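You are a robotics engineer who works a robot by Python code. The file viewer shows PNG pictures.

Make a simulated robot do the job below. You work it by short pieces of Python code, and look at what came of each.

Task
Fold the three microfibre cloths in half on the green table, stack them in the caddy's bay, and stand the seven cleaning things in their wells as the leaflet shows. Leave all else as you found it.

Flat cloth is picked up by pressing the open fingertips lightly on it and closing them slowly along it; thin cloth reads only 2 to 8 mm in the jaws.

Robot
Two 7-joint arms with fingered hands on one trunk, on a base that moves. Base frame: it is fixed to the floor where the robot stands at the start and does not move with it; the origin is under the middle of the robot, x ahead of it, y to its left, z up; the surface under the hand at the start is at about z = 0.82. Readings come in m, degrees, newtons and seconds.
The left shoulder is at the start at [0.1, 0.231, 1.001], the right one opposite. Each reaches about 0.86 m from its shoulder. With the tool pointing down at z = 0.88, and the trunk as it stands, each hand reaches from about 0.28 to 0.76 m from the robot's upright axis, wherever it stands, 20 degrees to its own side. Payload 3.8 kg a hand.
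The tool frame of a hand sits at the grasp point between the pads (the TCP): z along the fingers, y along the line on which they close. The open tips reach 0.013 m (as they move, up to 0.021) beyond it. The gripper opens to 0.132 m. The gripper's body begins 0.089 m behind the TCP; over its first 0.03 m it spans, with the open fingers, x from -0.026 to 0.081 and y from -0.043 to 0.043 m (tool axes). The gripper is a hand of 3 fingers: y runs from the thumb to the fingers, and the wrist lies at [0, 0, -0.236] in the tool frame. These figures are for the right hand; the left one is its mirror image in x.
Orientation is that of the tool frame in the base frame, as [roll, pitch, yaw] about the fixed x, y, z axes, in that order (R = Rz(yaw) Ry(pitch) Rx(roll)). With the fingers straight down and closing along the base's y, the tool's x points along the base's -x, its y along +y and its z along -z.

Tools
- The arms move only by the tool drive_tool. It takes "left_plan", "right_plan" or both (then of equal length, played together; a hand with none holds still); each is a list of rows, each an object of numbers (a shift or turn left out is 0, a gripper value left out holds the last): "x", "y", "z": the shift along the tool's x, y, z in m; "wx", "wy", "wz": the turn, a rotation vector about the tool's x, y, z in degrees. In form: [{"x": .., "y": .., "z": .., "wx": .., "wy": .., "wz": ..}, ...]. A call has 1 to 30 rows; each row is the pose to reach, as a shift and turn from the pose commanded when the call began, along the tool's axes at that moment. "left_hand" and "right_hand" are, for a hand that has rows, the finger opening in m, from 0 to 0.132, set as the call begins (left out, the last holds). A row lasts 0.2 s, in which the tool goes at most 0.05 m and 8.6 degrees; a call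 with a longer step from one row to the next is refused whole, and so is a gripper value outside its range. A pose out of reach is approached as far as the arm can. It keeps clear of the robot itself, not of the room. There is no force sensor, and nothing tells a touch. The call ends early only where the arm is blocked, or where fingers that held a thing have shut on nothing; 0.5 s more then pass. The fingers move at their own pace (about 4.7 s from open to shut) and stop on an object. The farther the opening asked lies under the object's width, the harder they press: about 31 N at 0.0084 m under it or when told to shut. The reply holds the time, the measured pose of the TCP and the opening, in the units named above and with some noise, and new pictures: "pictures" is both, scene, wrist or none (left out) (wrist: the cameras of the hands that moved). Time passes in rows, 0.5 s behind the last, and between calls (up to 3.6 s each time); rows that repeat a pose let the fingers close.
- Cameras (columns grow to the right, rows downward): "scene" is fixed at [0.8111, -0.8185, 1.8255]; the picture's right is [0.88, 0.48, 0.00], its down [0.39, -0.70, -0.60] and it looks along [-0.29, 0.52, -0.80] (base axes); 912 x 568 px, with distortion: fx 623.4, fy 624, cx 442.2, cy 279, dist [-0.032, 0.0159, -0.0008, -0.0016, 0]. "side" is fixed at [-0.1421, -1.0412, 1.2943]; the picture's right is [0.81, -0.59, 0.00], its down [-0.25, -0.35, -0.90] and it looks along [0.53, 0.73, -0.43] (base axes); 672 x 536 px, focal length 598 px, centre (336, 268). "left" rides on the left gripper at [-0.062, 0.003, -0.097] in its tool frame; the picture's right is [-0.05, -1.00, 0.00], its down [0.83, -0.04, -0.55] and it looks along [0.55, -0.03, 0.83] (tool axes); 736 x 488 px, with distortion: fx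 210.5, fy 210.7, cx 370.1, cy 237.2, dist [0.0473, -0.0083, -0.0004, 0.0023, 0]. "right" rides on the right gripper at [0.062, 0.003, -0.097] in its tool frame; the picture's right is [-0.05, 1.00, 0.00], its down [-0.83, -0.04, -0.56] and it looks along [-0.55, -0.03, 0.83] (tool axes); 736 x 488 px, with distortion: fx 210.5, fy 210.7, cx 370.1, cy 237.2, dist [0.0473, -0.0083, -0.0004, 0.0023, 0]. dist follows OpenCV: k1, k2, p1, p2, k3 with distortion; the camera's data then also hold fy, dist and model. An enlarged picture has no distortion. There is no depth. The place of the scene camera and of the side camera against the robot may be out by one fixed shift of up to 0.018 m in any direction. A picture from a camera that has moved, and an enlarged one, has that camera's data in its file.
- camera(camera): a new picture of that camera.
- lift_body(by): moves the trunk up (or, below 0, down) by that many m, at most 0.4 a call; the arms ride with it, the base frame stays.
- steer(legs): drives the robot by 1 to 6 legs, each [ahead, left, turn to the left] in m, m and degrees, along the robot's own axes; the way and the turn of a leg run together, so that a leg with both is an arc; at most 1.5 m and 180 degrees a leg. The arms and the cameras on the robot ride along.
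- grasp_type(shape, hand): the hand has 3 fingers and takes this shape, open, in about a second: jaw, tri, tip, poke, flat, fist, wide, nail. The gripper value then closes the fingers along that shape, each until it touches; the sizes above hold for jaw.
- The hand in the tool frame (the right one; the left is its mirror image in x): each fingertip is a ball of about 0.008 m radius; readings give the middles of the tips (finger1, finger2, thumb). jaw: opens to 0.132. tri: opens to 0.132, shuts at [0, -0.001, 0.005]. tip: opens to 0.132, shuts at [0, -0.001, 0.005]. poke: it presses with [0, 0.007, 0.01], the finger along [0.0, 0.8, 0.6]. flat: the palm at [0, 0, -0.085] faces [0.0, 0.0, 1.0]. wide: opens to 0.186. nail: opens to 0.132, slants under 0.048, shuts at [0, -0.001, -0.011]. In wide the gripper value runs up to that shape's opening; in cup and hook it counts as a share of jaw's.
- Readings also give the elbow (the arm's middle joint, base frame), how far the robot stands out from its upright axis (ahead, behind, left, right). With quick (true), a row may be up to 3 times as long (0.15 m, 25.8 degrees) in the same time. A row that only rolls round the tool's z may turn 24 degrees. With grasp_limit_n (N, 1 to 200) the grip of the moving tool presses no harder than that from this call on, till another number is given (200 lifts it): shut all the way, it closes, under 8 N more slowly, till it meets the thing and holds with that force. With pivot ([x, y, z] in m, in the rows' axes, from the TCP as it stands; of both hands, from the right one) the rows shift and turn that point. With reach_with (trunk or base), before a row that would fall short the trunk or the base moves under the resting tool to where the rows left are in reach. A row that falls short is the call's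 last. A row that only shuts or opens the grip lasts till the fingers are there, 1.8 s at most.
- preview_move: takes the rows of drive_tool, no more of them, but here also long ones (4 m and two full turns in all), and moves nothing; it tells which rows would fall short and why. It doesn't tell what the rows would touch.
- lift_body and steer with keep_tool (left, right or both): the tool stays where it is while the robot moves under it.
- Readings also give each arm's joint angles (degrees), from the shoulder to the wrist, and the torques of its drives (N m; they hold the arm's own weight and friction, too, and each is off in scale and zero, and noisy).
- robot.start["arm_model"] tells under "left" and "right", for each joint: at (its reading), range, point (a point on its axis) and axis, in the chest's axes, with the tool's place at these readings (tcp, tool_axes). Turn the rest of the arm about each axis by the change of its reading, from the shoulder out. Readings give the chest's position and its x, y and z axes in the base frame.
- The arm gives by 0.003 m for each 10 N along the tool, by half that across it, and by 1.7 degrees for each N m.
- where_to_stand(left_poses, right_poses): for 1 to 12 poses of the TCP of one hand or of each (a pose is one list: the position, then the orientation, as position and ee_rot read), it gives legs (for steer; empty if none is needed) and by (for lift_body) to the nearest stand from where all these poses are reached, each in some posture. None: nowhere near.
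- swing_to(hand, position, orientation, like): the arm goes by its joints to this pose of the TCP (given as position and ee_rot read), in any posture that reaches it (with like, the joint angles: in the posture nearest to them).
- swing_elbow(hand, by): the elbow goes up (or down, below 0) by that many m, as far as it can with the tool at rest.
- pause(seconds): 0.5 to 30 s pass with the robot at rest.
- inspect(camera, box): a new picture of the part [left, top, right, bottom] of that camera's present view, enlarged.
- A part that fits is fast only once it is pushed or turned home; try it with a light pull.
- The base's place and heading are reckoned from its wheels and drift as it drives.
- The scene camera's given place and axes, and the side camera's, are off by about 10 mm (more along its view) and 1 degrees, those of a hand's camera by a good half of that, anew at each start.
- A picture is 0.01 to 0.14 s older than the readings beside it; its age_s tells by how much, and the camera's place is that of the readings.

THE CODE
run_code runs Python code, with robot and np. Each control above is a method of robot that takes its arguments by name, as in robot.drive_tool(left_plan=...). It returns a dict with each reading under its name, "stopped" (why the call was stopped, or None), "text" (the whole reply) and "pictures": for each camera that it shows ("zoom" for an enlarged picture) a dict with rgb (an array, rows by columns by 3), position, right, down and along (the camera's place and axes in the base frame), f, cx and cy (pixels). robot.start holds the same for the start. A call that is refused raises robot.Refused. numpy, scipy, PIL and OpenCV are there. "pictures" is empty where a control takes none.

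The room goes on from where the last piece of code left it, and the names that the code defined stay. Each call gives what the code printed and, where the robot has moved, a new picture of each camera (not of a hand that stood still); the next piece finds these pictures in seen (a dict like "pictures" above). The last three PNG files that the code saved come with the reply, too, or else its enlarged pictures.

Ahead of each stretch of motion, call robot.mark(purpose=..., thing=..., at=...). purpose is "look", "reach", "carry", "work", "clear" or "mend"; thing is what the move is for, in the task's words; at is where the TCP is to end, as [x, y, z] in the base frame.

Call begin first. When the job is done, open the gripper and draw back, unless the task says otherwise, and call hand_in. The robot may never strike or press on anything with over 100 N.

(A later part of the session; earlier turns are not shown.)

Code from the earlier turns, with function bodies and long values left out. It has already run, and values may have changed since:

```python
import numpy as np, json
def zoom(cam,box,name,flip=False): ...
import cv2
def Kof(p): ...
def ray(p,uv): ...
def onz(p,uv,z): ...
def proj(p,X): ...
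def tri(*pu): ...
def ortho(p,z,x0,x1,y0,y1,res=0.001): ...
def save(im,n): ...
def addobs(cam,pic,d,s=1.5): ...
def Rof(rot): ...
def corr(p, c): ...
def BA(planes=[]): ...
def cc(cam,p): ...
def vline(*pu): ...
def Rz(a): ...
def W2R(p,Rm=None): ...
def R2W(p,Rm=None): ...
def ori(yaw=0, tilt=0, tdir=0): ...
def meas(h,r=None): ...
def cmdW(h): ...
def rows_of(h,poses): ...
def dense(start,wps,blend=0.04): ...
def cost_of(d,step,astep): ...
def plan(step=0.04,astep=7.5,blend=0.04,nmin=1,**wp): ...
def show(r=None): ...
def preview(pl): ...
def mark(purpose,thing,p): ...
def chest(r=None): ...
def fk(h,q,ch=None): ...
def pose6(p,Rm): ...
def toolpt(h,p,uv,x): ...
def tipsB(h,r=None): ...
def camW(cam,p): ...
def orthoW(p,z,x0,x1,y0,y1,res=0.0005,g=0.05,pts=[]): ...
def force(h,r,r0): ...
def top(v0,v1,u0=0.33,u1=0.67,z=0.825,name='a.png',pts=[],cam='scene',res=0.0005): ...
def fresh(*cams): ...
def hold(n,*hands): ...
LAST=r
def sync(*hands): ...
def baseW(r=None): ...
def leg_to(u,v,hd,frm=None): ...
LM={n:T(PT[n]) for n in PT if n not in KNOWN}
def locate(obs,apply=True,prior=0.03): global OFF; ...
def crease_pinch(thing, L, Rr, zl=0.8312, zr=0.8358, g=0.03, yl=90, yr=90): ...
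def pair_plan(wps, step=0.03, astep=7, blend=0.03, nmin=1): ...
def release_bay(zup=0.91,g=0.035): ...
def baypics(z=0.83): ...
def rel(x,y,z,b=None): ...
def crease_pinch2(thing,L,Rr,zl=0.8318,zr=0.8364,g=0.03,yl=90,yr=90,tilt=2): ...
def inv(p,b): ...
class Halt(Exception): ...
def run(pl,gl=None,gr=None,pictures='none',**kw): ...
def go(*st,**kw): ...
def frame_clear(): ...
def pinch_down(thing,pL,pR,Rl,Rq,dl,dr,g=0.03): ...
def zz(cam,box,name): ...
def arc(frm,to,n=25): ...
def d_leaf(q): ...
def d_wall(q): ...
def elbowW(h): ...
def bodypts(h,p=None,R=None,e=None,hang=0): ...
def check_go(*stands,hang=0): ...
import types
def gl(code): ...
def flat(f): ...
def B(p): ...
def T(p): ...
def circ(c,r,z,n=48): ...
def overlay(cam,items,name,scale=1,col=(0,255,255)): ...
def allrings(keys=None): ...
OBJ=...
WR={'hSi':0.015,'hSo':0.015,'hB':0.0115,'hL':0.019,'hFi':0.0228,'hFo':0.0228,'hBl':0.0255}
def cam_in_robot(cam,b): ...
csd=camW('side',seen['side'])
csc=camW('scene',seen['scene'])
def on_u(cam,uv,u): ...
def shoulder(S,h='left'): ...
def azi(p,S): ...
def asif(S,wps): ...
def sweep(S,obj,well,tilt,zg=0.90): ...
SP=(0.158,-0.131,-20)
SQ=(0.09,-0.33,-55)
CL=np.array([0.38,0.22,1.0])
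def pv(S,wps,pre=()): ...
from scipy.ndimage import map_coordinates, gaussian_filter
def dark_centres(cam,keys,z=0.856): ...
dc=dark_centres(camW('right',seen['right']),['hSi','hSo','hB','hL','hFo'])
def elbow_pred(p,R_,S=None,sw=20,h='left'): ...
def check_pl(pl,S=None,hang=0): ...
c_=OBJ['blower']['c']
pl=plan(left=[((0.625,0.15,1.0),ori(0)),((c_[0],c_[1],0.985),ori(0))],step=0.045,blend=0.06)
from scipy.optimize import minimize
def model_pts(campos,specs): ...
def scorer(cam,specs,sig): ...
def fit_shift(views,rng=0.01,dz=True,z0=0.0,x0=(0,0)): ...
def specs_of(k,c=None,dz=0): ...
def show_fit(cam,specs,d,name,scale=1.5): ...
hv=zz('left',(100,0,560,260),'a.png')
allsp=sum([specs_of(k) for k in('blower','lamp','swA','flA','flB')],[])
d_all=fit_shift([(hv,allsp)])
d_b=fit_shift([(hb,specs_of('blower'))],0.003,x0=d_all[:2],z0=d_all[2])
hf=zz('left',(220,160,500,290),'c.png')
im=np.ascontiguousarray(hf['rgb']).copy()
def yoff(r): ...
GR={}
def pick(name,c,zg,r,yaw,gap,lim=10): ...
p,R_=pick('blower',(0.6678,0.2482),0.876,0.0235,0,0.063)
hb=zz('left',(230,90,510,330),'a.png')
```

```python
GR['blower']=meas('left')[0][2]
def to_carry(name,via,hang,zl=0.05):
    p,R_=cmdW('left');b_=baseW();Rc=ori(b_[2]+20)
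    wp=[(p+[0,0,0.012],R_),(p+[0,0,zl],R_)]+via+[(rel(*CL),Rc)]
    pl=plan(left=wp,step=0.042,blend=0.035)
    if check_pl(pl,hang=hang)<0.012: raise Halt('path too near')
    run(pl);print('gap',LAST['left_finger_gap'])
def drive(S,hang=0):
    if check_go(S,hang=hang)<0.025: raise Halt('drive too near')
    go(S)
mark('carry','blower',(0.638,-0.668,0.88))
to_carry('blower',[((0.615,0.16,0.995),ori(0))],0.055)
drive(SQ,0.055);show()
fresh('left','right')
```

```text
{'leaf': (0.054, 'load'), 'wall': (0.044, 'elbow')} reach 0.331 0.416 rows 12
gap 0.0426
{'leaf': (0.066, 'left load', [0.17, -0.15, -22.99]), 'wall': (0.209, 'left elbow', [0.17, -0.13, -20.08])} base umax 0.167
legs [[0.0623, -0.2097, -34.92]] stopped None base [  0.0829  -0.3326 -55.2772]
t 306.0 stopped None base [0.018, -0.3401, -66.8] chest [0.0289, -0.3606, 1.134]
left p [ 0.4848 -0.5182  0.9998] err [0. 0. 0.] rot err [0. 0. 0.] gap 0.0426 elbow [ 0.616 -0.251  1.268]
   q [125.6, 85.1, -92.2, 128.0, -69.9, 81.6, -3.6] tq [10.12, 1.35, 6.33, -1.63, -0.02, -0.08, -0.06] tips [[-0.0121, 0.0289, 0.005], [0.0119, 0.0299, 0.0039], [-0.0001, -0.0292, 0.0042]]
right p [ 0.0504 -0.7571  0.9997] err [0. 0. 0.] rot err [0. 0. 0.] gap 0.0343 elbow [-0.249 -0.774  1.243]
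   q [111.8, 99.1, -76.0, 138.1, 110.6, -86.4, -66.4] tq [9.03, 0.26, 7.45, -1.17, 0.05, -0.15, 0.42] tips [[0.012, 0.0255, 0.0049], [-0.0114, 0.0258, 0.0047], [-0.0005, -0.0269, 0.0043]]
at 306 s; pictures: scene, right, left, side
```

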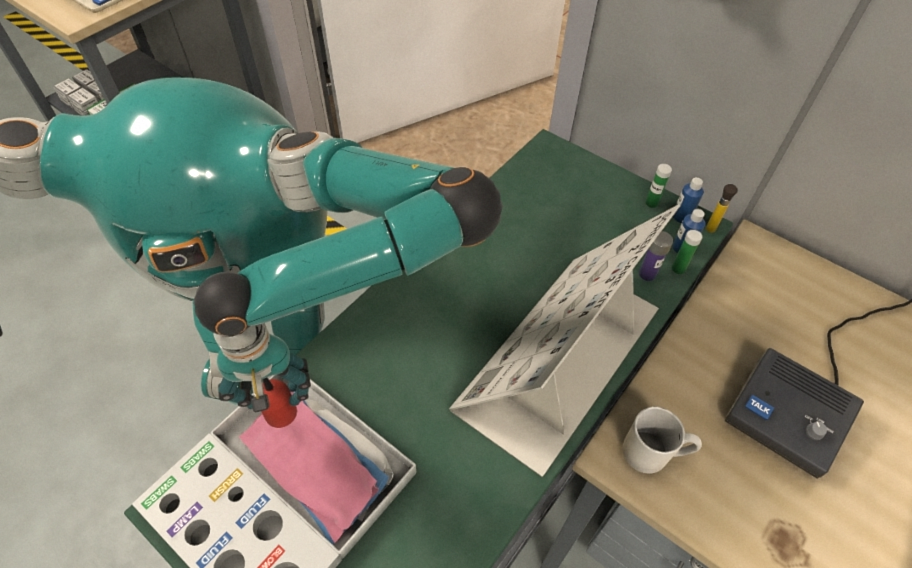

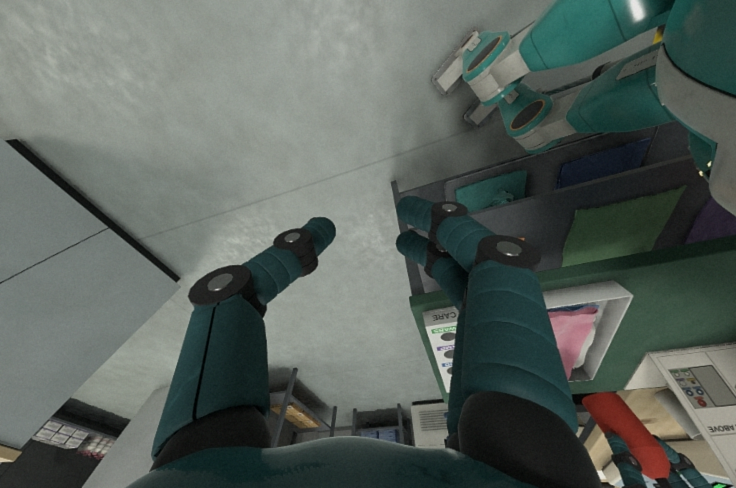

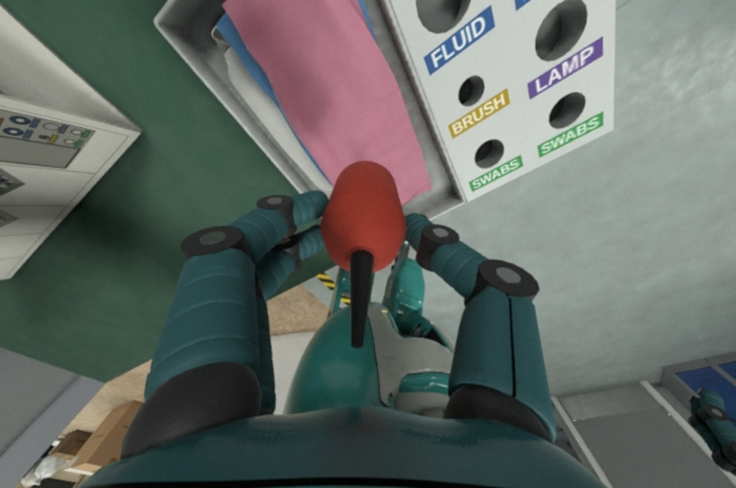

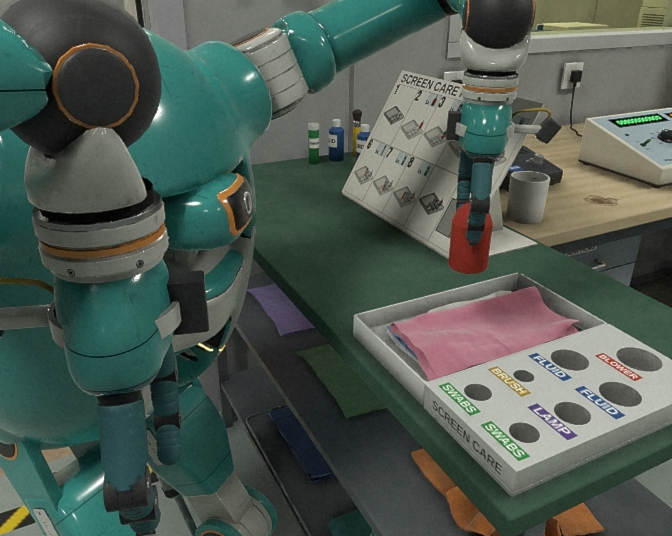

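```python
def relocate(keys,cam='left',extra={}):
    fresh(cam);dc=dark_centres(camW(cam,seen[cam]),keys);dc.update(extra);locate([(cam,seen[cam],dc)])
relocate(['hSi','hSo','hB','hL'],extra={'cNL':(296,203)} if 0 else {})
def foot_specs(k,c,zb,h=0.04):
    r=OBJ[k]['r'];return [('near',c,r,zb),('side',c,r,zb+0.003,zb+h)]
OBJ['blower']['r']=0.0232
def inhand(k,name='a.png'):
    p,R_=meas('left');c=(p+yoff(OBJ[k]['r'])*R_[:,1])[:2];zb=p[2]-GR[k]+0.822-0.0028
    v=zz('left',(290,100,450,260),name);sp=foot_specs(k,c,zb)
    d=fit_shift([(v,sp)],0.005,dz=False);show_fit(v,sp,d,name,1)
    o=R_.T@(np.r_[c+d[:2],p[2]]-p);print('foot in tool frame mm',(o[:2]*1000).round(1));return o
oh=inhand('blower')
def hover(name,k,well,o,yaw=-35,via=[],above=0.009):
    R_=ori(yaw);w=LM[well];p=np.array([w[0],w[1],GR[k]+0.034+above])-R_@np.r_[o[:2],0]
    mark('carry',name,p)
    pl=plan(left=via+[(p+[0,0,0.03],R_),(p,R_)],step=0.04,blend=0.025)
    if check_pl(pl)<0.02: raise Halt('near')
    run(pl);return p
hover('blower','blower','hBl',oh);show()
zoom('side',(580,280,672,390),'b.png');zoom('scene',(230,490,340,568),'c.png')
```

```text
hSi off mm [ 2.4 -1.6] score 4.47
hSo off mm [2.4 0. ] score 4.61
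hB off mm [ 1.2 -1.6] score 4.7
corr mm,deg [-0.5615  2.3595 -0.0346] OFF [ 0.004  -0.     -1.8574] res [0.1 0.2 0.1]
foot in tool frame mm [-0.7  3.1]
{'leaf': (0.187, 'elbow'), 'wall': (0.703, 'elbow')} reach 0.357 0.55 rows 9
t 308.5 stopped None base [0.0178, -0.3403, -66.8] chest [0.0281, -0.3607, 1.1348]
left p [ 0.6355 -0.6705  0.9185] err [-0.044  -0.2275  0.    ] rot err [ 0.  -0.3 -0.1] gap 0.0426 elbow [ 0.606 -0.378  1.208]
   q [111.3, 61.2, -95.1, 75.3, -74.0, 78.2, -35.0] tq [17.44, 4.97, 7.09, -1.08, -0.06, 0.01, 0.0] tips [[-0.0121, 0.0289, 0.005], [0.0119, 0.0299, 0.0039], [-0.0001, -0.0292, 0.0042]]
right p [ 0.0491 -0.7554  0.9995] err [-0.6057 -0.5321 -0.2   ] rot err [0. 0. 0.] gap 0.0343 elbow [-0.25  -0.772  1.244]
   q [111.6, 99.0, -76.2, 138.1, 110.4, -86.3, -66.5] tq [8.31, 0.95, 7.2, -1.55, 0.09, 0.05, 0.39] tips [[0.012, 0.0255, 0.0049], [-0.0114, 0.0258, 0.0047], [-0.0005, -0.0269, 0.0043]]
at 309 s; pictures: scene, left, side, a.png, b.png, c.png
```

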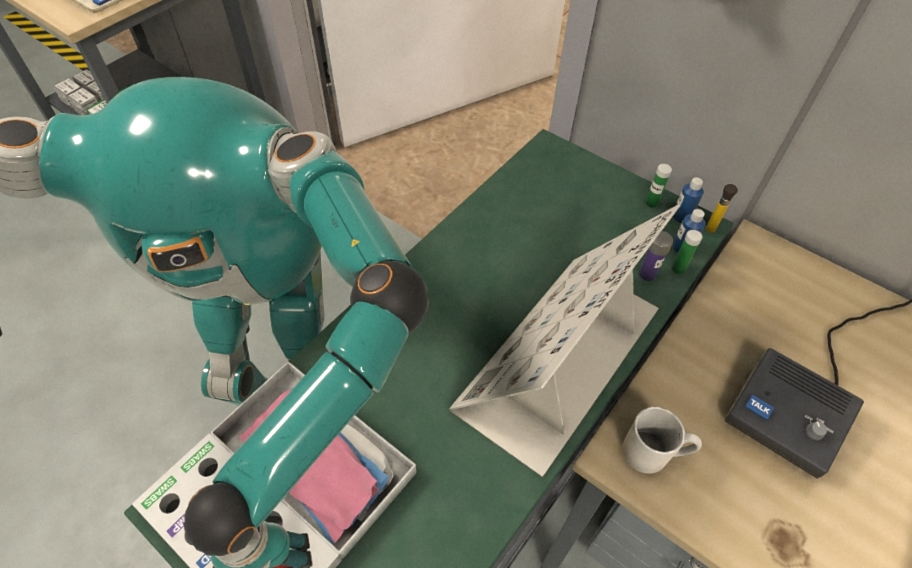

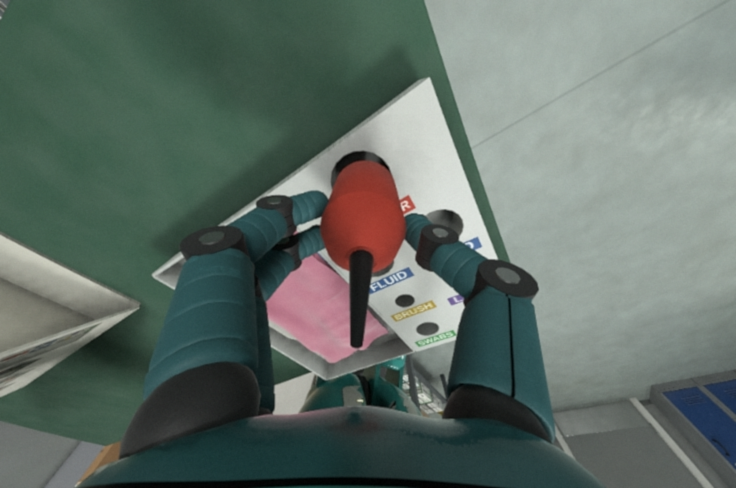

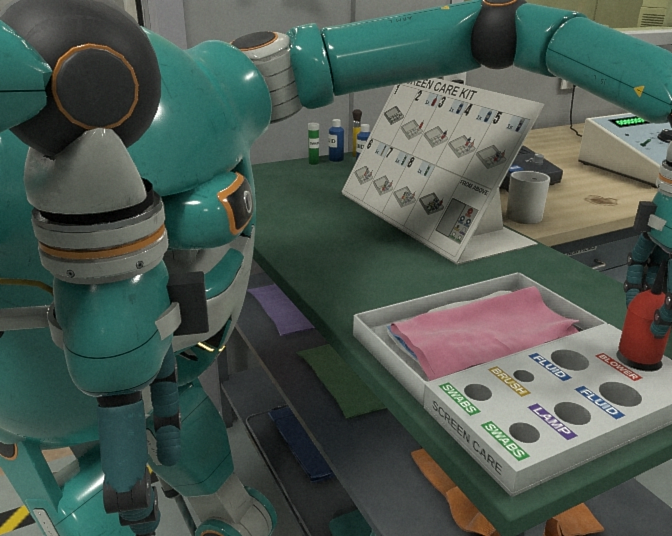

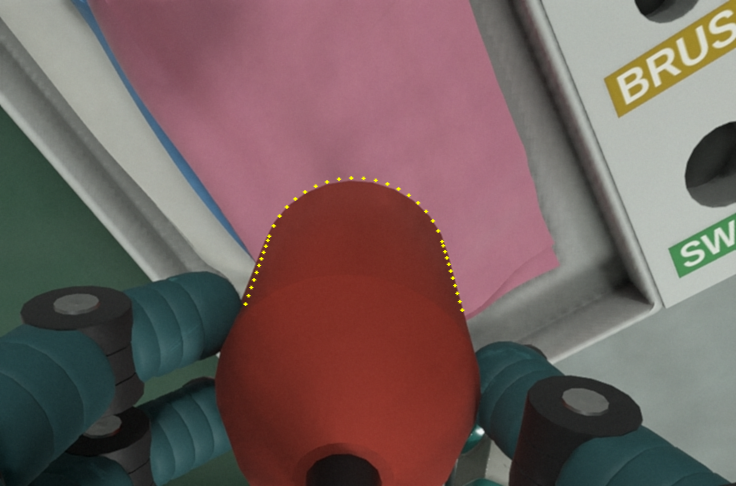

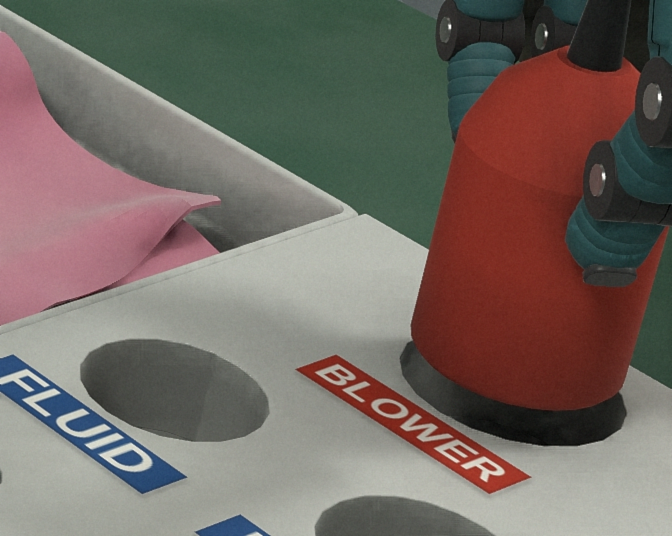

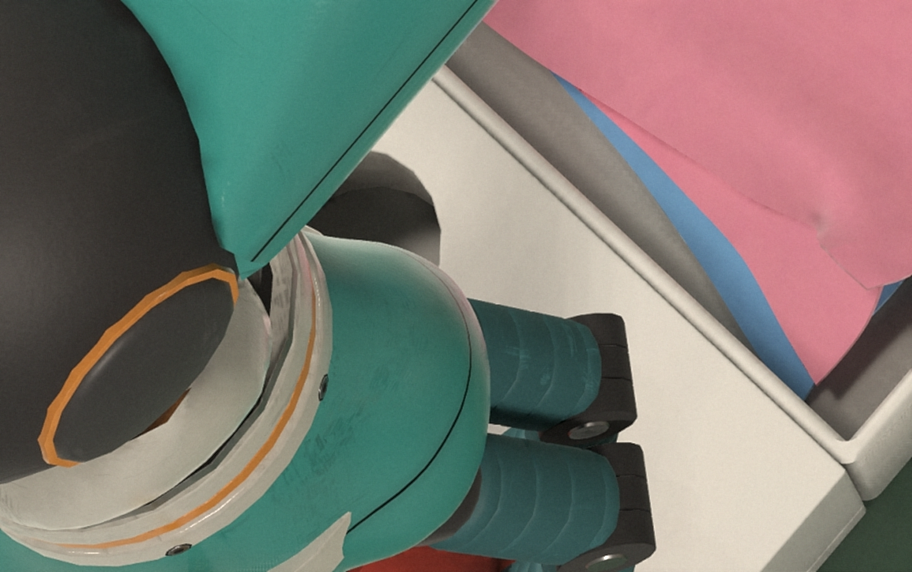

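```python
def align(k,well,others=[],sidebox=None):
    p,R_=meas('left');r=OBJ[k]['r'];w=LM[well][:2]
    v=zz('left',(285,95,455,235),'a.png');wide=zz('left',(200,60,600,380),'c.png')
    rim=[('near',w,WR[well],0.856)];oth=[('top',LM[o][:2],WR[o],0.856) for o in others]
    dall=fit_shift([(v,rim),(wide,oth)],0.007,z0=-0.0028) if oth else fit_shift([(v,rim)],0.007,z0=-0.0028,dz=False)
    dw=fit_shift([(v,rim)],0.002,x0=dall[:2],z0=-0.0028,dz=False)
    c=(p+yoff(r)*R_[:,1])[:2];zb=p[2]-GR[k]+0.822-0.0028;sp=foot_specs(k,c,zb,0.03)
    df=fit_shift([(v,sp)],0.005,dz=False)
    corr=(w+dw[:2])-(c+df[:2])
    print('deck',(dall*1000).round(1),'well',(dw*1000).round(1),'foot',(df*1000).round(1),'=> correction mm',(corr*1000).round(1))
    im=show_fit(v,rim,dw,None,1);v2=dict(v);v2['rgb']=im;show_fit(v2,sp,df,'a.png',1)
    if oth: show_fit(wide,oth+rim,dall,'c.png',1)
    cs_=camW('side',seen['side']);uv=proj(cs_,[w[0],w[1],0.875])[0]
    box=np.clip([uv[0]-48,uv[1]-45,uv[0]+48,uv[1]+40],0,[672,536,672,536]).astype(int).tolist()
    s=zz('side',box,'b.png');sp2=foot_specs(k,w,zb+0.0028,0.03)
    ds=fit_shift([(s,sp2)],0.005,dz=False);dr=fit_shift([(s,rim)],0.003,dz=False)
    dv=np.r_[w,0]-s['position'];n=np.array([-dv[1],dv[0]]);n/=np.linalg.norm(n)
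    print('side: correction mm',((dr-ds)[:2]*1000).round(1),'across view',round(float((dr-ds)[:2]@n*1000),1),'(hand cam says',round(float(corr@n*1000),1),')')
    im=show_fit(s,rim,dr,None,1);s2=dict(s);s2['rgb']=im;show_fit(s2,sp2,ds,'b.png',1)
    return corr
corr=align('blower','hBl',['hB','hSi','hFo'])
```

```text
deck [ 2.8  2.5 -6.2] well [ 3.2  1.9 -2.8] foot [ 0.2 -0.3  0. ] => correction mm [3.6 2.2]
side: correction mm [ 2.1 -1.4] across view -2.3 (hand cam says -0.0 )
at 309 s; pictures: a.png, c.png, b.png
```

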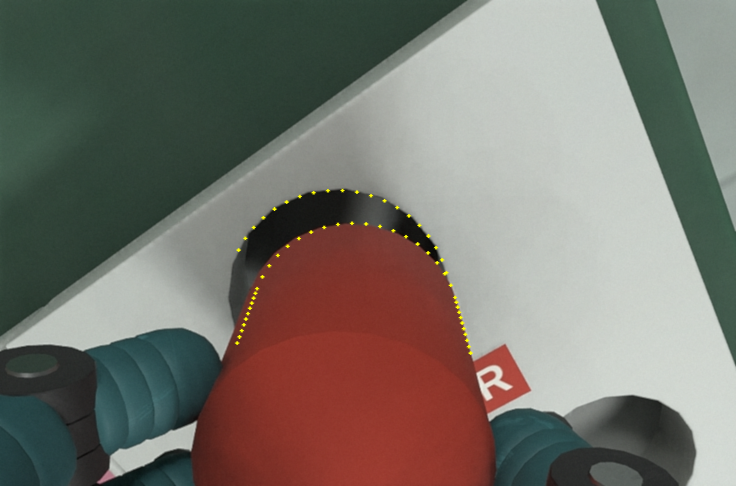

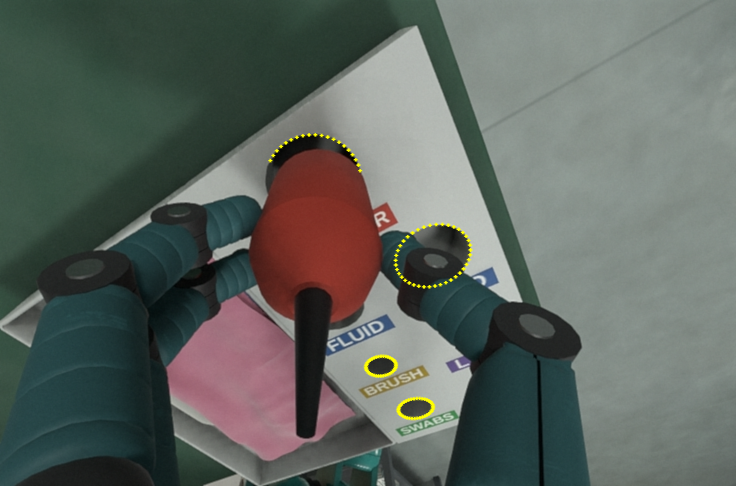

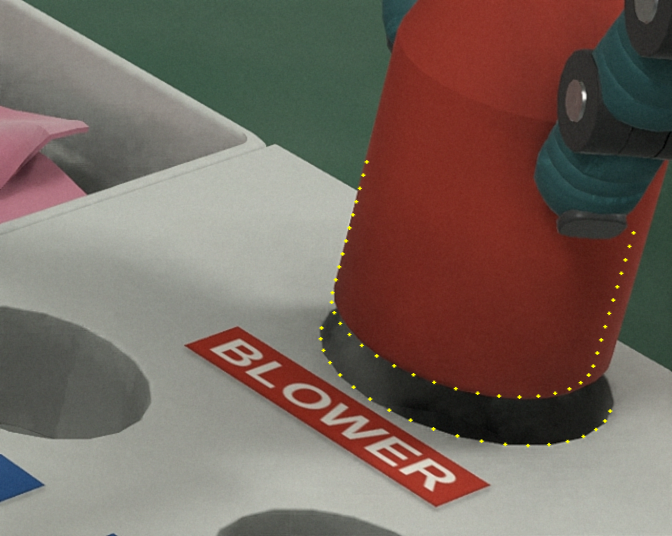

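```python
def insert(name,k,corr,zend=0.0025):
    p,R_=cmdW('left');q=p+np.r_[corr,0];zf=GR[k]+zend
    mark('carry',name,np.r_[q[:2],zf]);r0=dict(LAST)
    run(plan(left=[(q+[0,0,-0.002],R_),(np.r_[q[:2],GR[k]+0.026],R_)],step=0.005,blend=0.001))
    e=meas('left')[0]-cmdW('left')[0];print('entered, err mm',(e*1000).round(1),'force',force('left',LAST,r0))
    if e[2]>0.0015: raise Halt('caught on the rim')
    run(plan(left=[(np.r_[q[:2],zf],R_)],step=0.008))
    for i in range(3):
        e=meas('left')[0]-cmdW('left')[0];print('z',cmdW('left')[0][2].round(4),'err mm',(e*1000).round(1),'force',force('left',LAST,r0))
        if e[2]>0.0005: break
        if i<2: run({'left':[(cmdW('left')[0]-[0,0,0.002],R_)]})
insert('blower','blower',np.array([0.0028,0.0022]))
zoom('side',(580,280,672,390),'b.png');zoom('left',(270,95,470,265),'a.png')
```

```text
entered, err mm [ 0.3 -0.3 -0.3] force [0.1 0.9 1.6]
z 0.878 err mm [ 0.8 -0.1  1.6] force [-0.9 -0.   4.7]
at 311 s; pictures: scene, left, side, b.png, a.png
```

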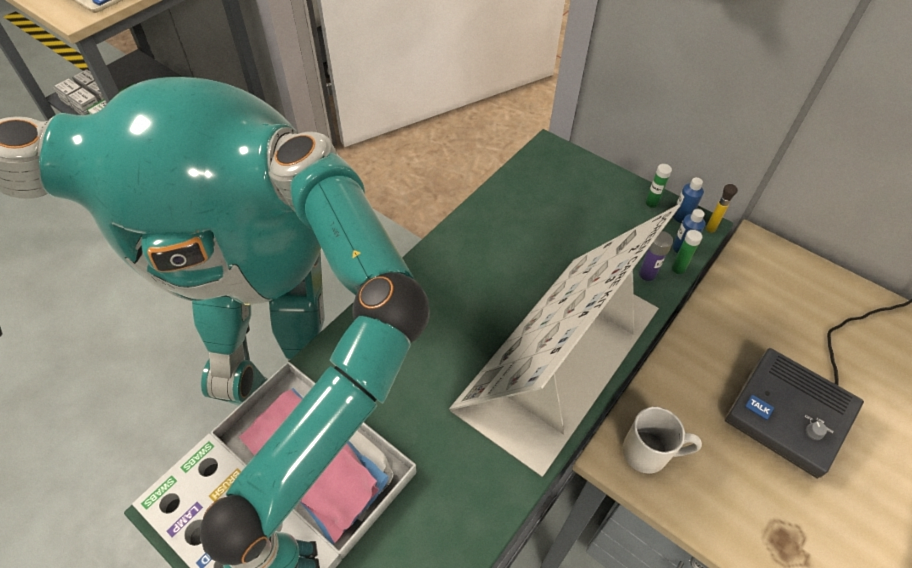

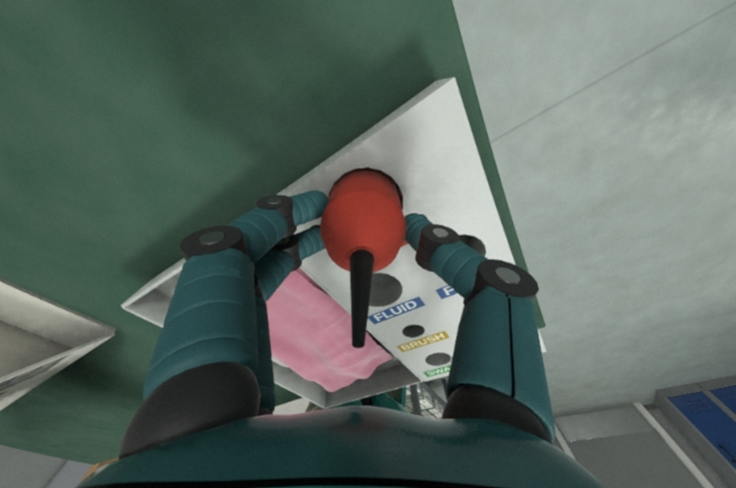

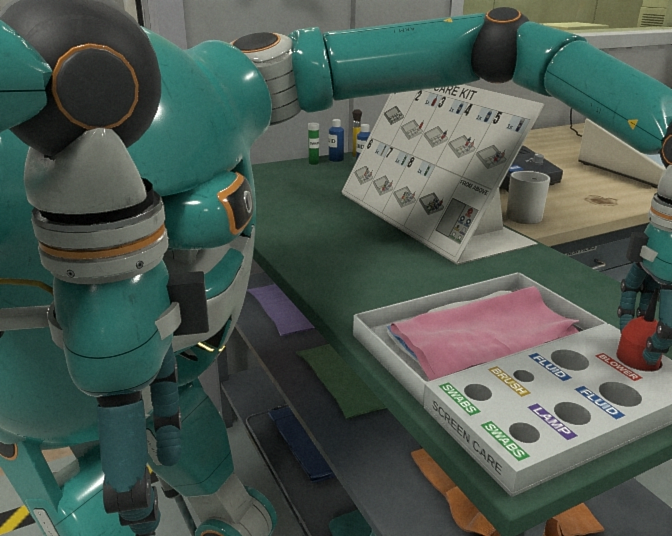

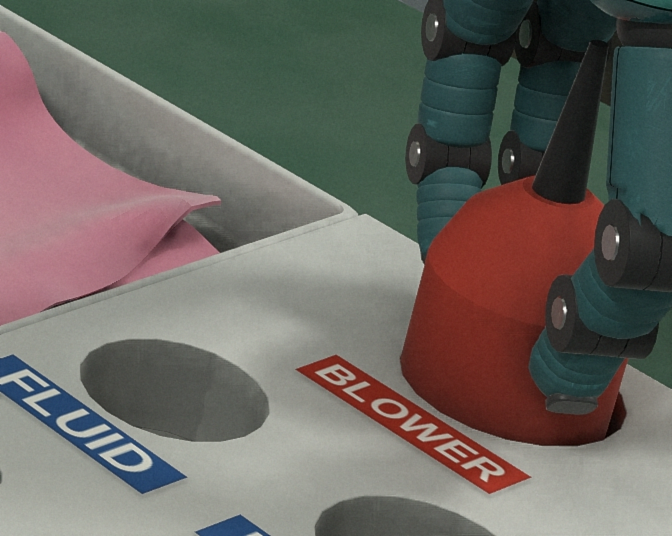

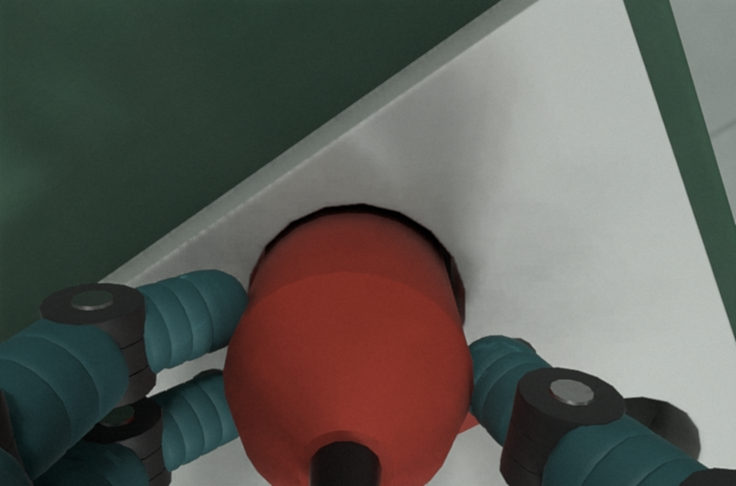

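```python
def release(name,gopen,ztop,gnext,via=[]):
    p,R_=cmdW('left');b_=baseW()
    mark('clear',name,rel(*CL))
    run({'left':[(p+[0,0,0.001],R_)]*3},gl=gopen)
    print('opened',LAST['left_finger_gap'],LAST['left_fingertips'])
    if LAST['left_finger_gap']<gopen-0.005: raise Halt('did not open')
    up=np.r_[p[:2],ztop]
    run(plan(left=[(up,R_),(up+[-0.005,0.012,0.015],R_)]+via+[(rel(*CL),ori(b_[2]+20))],step=0.04,blend=0.015))
def reach(name,k,yaw,gap,z=0.98,via=None):
    c_=OBJ[k]['c'];R_=ori(yaw);p=np.array([c_[0],c_[1],z])+BIAS-yoff(OBJ[k]['r'])*R_[:,1]
    via=via or [((0.635,0.16,1.0),ori(yaw/2))]
    pl=plan(left=via+[(p,R_)],step=0.045,blend=0.06)
    if check_pl(pl)<0.02: raise Halt('near')
    mark('reach',name,p);run(pl,gl=gap)
BIAS=np.array([-0.007,0.0035,0])
release('blower',0.059,0.975,0.04)
zoom('side',(560,250,672,400),'b.png')
mark('reach','fluid bottle',(0.794,0.2935,0.98))
drive(SP)
relocate(['hSi','hSo','hB','hL'],'right')
reach('fluid bottle','flB',-25,0.042);show()
hv=zz('left',(150,20,590,280),'a.png')
allsp=sum([specs_of(k) for k in('lamp','swB','flA','flB','brush')],[])
d_all=fit_shift([(hv,allsp)],0.012,z0=-0.0028);print('all',(d_all*1000).round(1))
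hb=zz('left',(300,120,440,230),'c.png')
d_b=fit_shift([(hb,specs_of('flB'))],0.003,x0=d_all[:2],z0=d_all[2],dz=False);print('flB',(d_b*1000).round(1))
show_fit(hv,allsp,d_all,'a.png');show_fit(hb,specs_of('flB'),d_b,'c.png',1);
```

```text
opened 0.0574 [[-0.0122, 0.0369, 0.0051], [0.012, 0.037, 0.0048], [-0.0006, -0.0389, 0.0032]]
{'leaf': (0.104, 'left cam', [0.16, -0.16, -24.41]), 'wall': (0.209, 'left elbow', [0.16, -0.13, -20.0])} base umax 0.158
legs [[-0.0624, 0.2079, 35.24]] stopped None base [  0.1653  -0.1313 -20.5426]
Traceback (most recent call last):
  File "code133", line 20, in <module>
    relocate(['hSi','hSo','hB','hL'],'right')
    ~~~~~~~~^^^^^^^^^^^^^^^^^^^^^^^^^^^^^^^^^
  File "code130", line 2, in relocate
    fresh(cam);dc=dark_centres(camW(cam,seen[cam]),keys);dc.update(extra);locate([(cam,seen[cam],dc)])
                               ~~~~^^^^^^^^^^^^^^^
  File "code17", line 18, in camW
    q=cc(cam,p)
  File "code11", line 6, in cc
    def cc(cam,p): return corr(p,CAL[cam])
                          ~~~~^^^^^^^^^^^^
TypeError: 'numpy.ndarray' object is not callable
at 318 s; pictures: scene, right, left, side, b.png
```

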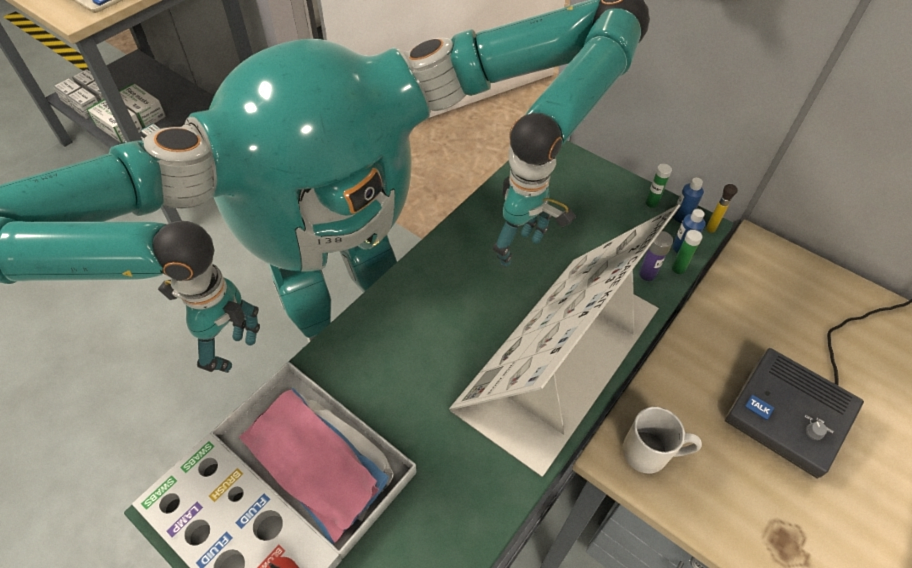

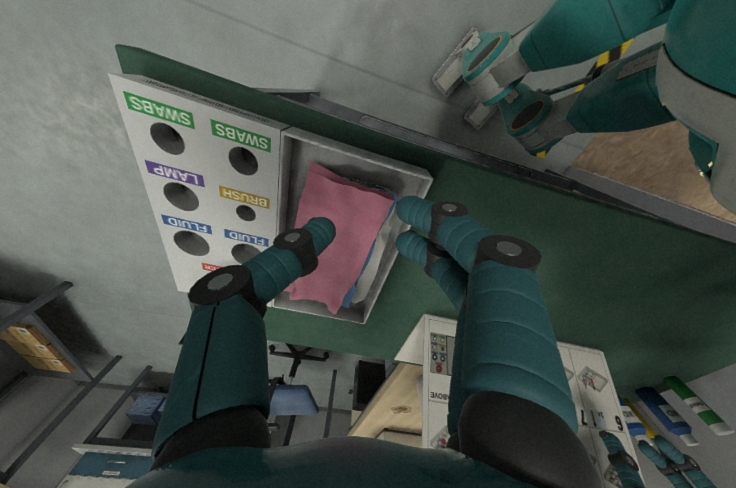

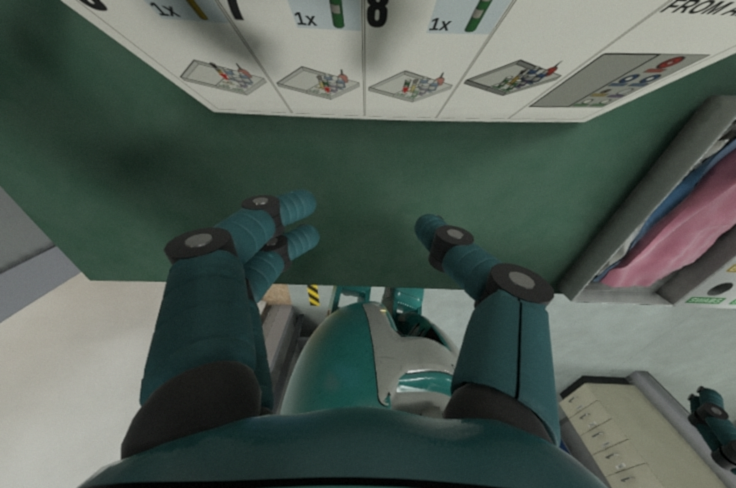

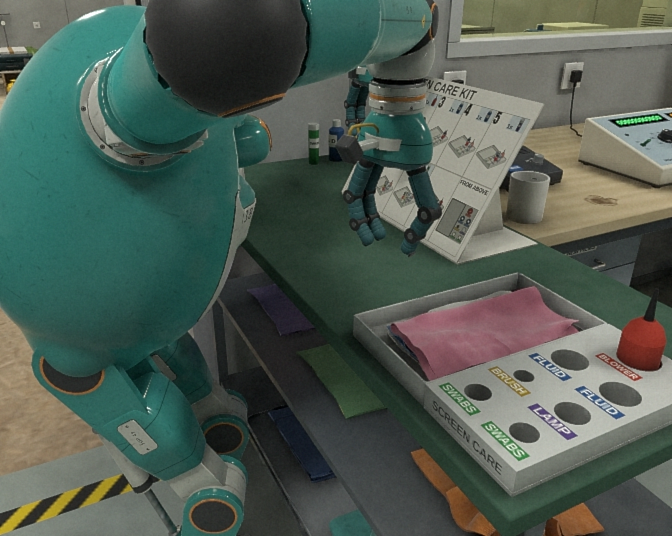

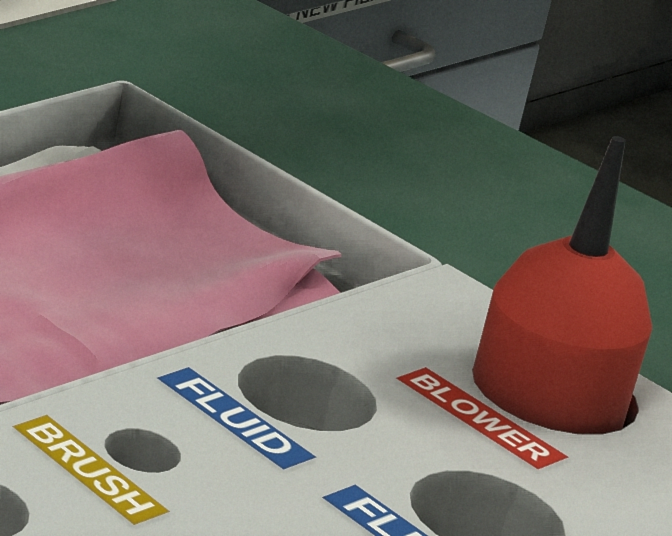

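```python
import linecache,re
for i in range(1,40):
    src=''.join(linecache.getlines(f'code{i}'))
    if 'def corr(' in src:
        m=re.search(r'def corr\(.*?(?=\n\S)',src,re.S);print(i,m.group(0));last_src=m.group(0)
exec(last_src)
print(camW('scene',seen['scene'])['position'],csc['position'],camW('side',seen['side'])['along'],csd['along'])
PROT={n_:f_ for n_,f_ in globals().items() if isinstance(f_,types.FunctionType)}
print(sorted(PROT))
```

```text
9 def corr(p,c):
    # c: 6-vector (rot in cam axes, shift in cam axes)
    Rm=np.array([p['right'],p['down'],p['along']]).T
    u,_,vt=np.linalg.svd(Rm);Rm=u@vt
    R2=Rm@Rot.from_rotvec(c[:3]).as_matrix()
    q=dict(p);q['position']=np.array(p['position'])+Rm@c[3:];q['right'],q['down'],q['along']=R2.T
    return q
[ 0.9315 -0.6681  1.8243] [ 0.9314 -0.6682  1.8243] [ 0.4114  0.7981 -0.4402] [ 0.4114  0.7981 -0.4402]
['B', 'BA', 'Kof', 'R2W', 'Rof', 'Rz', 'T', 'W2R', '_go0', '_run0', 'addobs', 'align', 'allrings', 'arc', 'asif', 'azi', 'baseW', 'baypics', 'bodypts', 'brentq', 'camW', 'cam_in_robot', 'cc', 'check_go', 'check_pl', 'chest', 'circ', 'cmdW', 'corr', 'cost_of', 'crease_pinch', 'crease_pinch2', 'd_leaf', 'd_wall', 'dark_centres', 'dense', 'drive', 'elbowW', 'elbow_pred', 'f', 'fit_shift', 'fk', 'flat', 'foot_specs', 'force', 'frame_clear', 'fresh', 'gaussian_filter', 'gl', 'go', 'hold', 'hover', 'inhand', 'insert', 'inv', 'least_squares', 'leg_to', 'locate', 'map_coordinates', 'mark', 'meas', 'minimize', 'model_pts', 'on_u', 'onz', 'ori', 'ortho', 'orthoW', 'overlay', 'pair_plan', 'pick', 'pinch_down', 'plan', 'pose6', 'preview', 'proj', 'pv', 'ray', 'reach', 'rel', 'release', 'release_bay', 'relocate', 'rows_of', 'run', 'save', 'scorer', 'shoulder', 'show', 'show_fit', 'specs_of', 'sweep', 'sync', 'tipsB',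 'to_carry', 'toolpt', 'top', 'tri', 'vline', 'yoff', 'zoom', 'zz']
at 318 s; pictures: none, as the robot has not moved
```

```python
relocate(['hSi','hSo','hB','hL'],'right')
reach('fluid bottle','flB',-25,0.042);show()
def survey(k,keys):
    hv=zz('left',(150,20,590,280),'a.png')
    allsp=sum([specs_of(j) for j in keys],[])
    d_all=fit_shift([(hv,allsp)],0.012,z0=-0.0028,dz=len(keys)>2);print('all',(d_all*1000).round(1))
    hb=zz('left',(300,120,440,230),'c.png')
    d_b=fit_shift([(hb,specs_of(k))],0.003,x0=d_all[:2],z0=d_all[2],dz=False);print(k,(d_b*1000).round(1))
    show_fit(hv,allsp,d_all,'a.png',1);show_fit(hb,specs_of(k),d_b,'c.png',1)
    return np.array(OBJ[k]['c'])+d_b[:2],d_all[2]
cg,dzg=survey('flB',('lamp','swB','flA','flB','brush'));print(cg,dzg)
```

```text
hSi off mm [-0.8  0. ] score 3.83
hSo off mm [-0.8  1.6] score 4.09
hB off mm [-2.  0.] score 3.87
hL off mm [-2.   1.6] score 3.54
corr mm,deg [ 1.6037 -1.4247  0.0065] OFF [ 0.0024  0.0015 -1.8509] res [0.3 0.4 0.4 0.3]
{'leaf': (0.056, 'cam'), 'wall': (0.072, 'elbow')} reach 0.335 0.549 rows 12
t 320.8 stopped None base [0.1396, -0.1616, -32.1] chest [0.1552, -0.1735, 1.1345]
left p [0.7858 0.2942 0.9803] err [ 0.1508 -0.0226  0.3   ] rot err [-0.2 -0.1 -0. ] gap 0.0422 elbow [0.487 0.32  1.234]
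   q [113.6, 103.8, -103.6, 73.0, -71.0, 84.8, -104.9] tq [8.31, 1.32, 6.97, -1.25, -0.08, -0.14, 0.03] tips [[-0.0124, 0.0292, 0.005], [0.0122, 0.0296, 0.0045], [-0.0002, -0.0306, 0.0034]]
right p [ 0.3786 -0.5016  0.9997] err [ 0.04   -0.1959 -0.2   ] rot err [0. 0. 0.] gap 0.0343 elbow [ 0.142 -0.685  1.244]
   q [111.6, 99.0, -76.2, 138.1, 110.5, -86.3, -66.4] tq [8.33, 0.42, 7.47, -1.12, 0.15, 0.02, 0.4] tips [[0.012, 0.0255, 0.0049], [-0.0114, 0.0258, 0.0047], [-0.0005, -0.0269, 0.0043]]
all [-6.6  5.5 -0.1]
flB [-6.9  5.4 -0.1]
[0.7871 0.2989] -8.269503734065591e-05
at 321 s; pictures: scene, left, side, a.png, c.png
```

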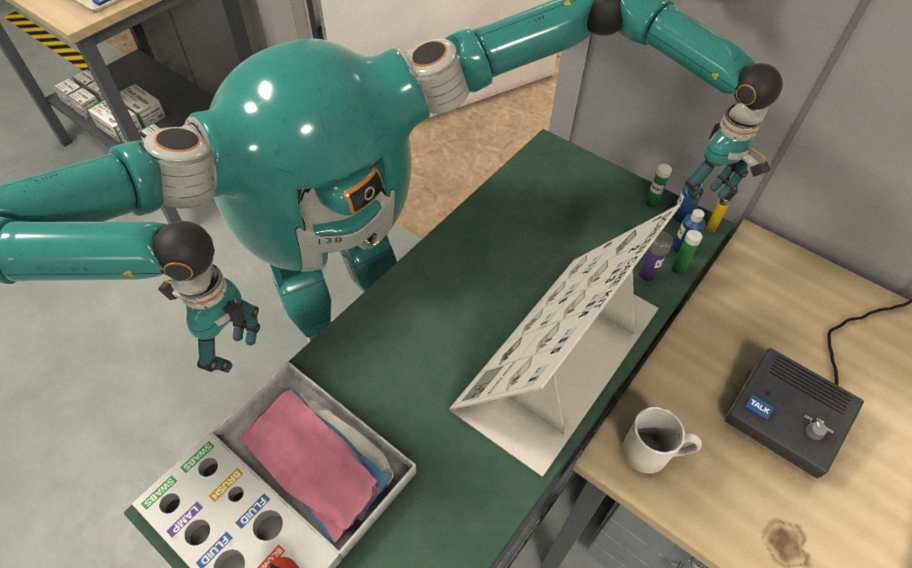

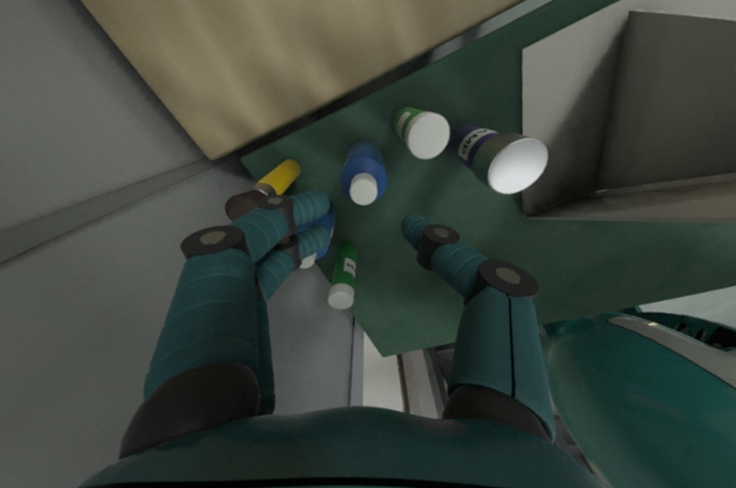

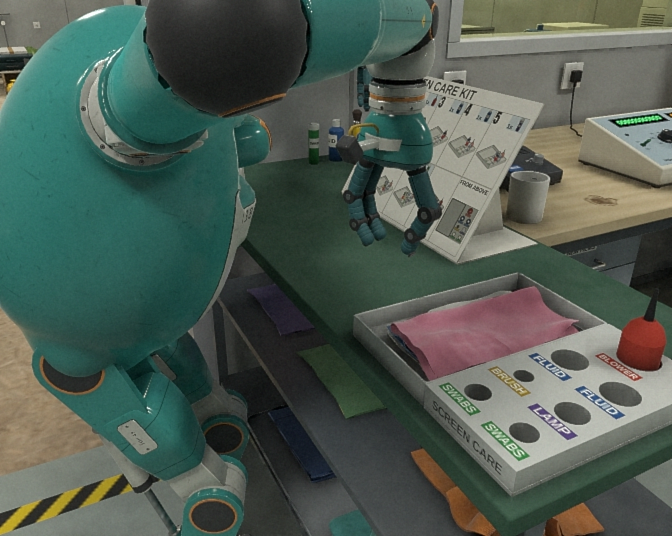

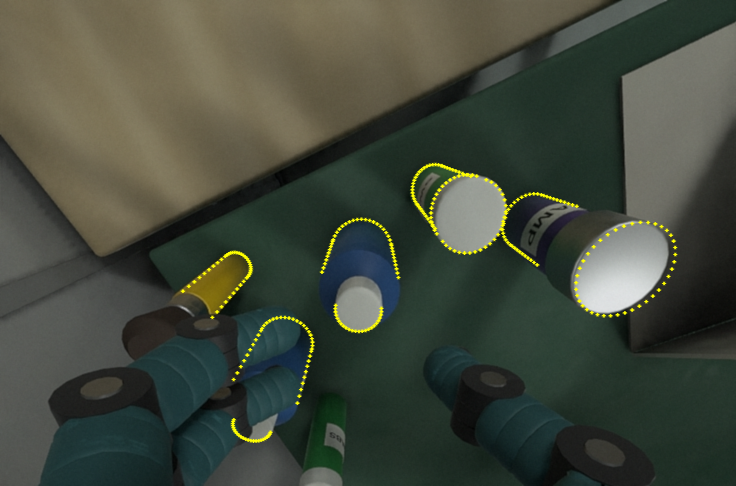

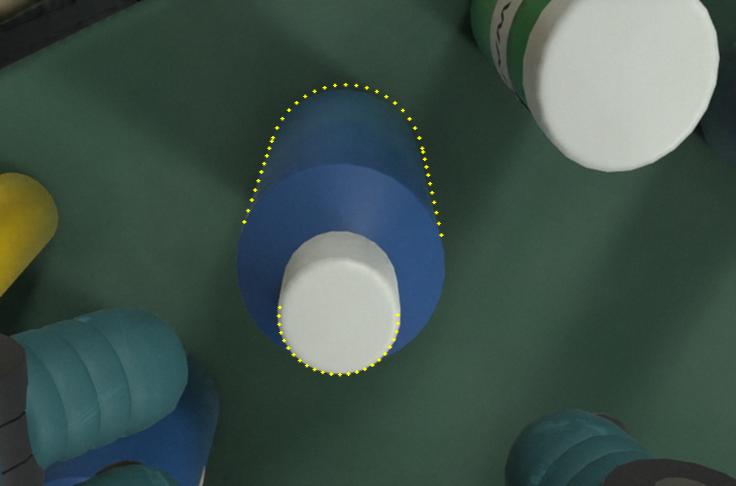

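```python
p,R_=pick('fluid bottle',cg,0.9225,0.0105,-25,0.038)
GR['flB']=meas('left')[0][2]
hb=zz('left',(260,100,480,290),'a.png');zoom('scene',(650,160,750,290),'b.png')
```

```text
at grasp, err mm [-0.  -0.2 -0.2]
gap 0.0139 tips [[-0.0114, 0.0143, 0.0047], [0.0115, 0.0131, 0.0052], [0.0003, -0.0166, 0.0038]]
at 324 s; pictures: scene, left, side, a.png, b.png
```

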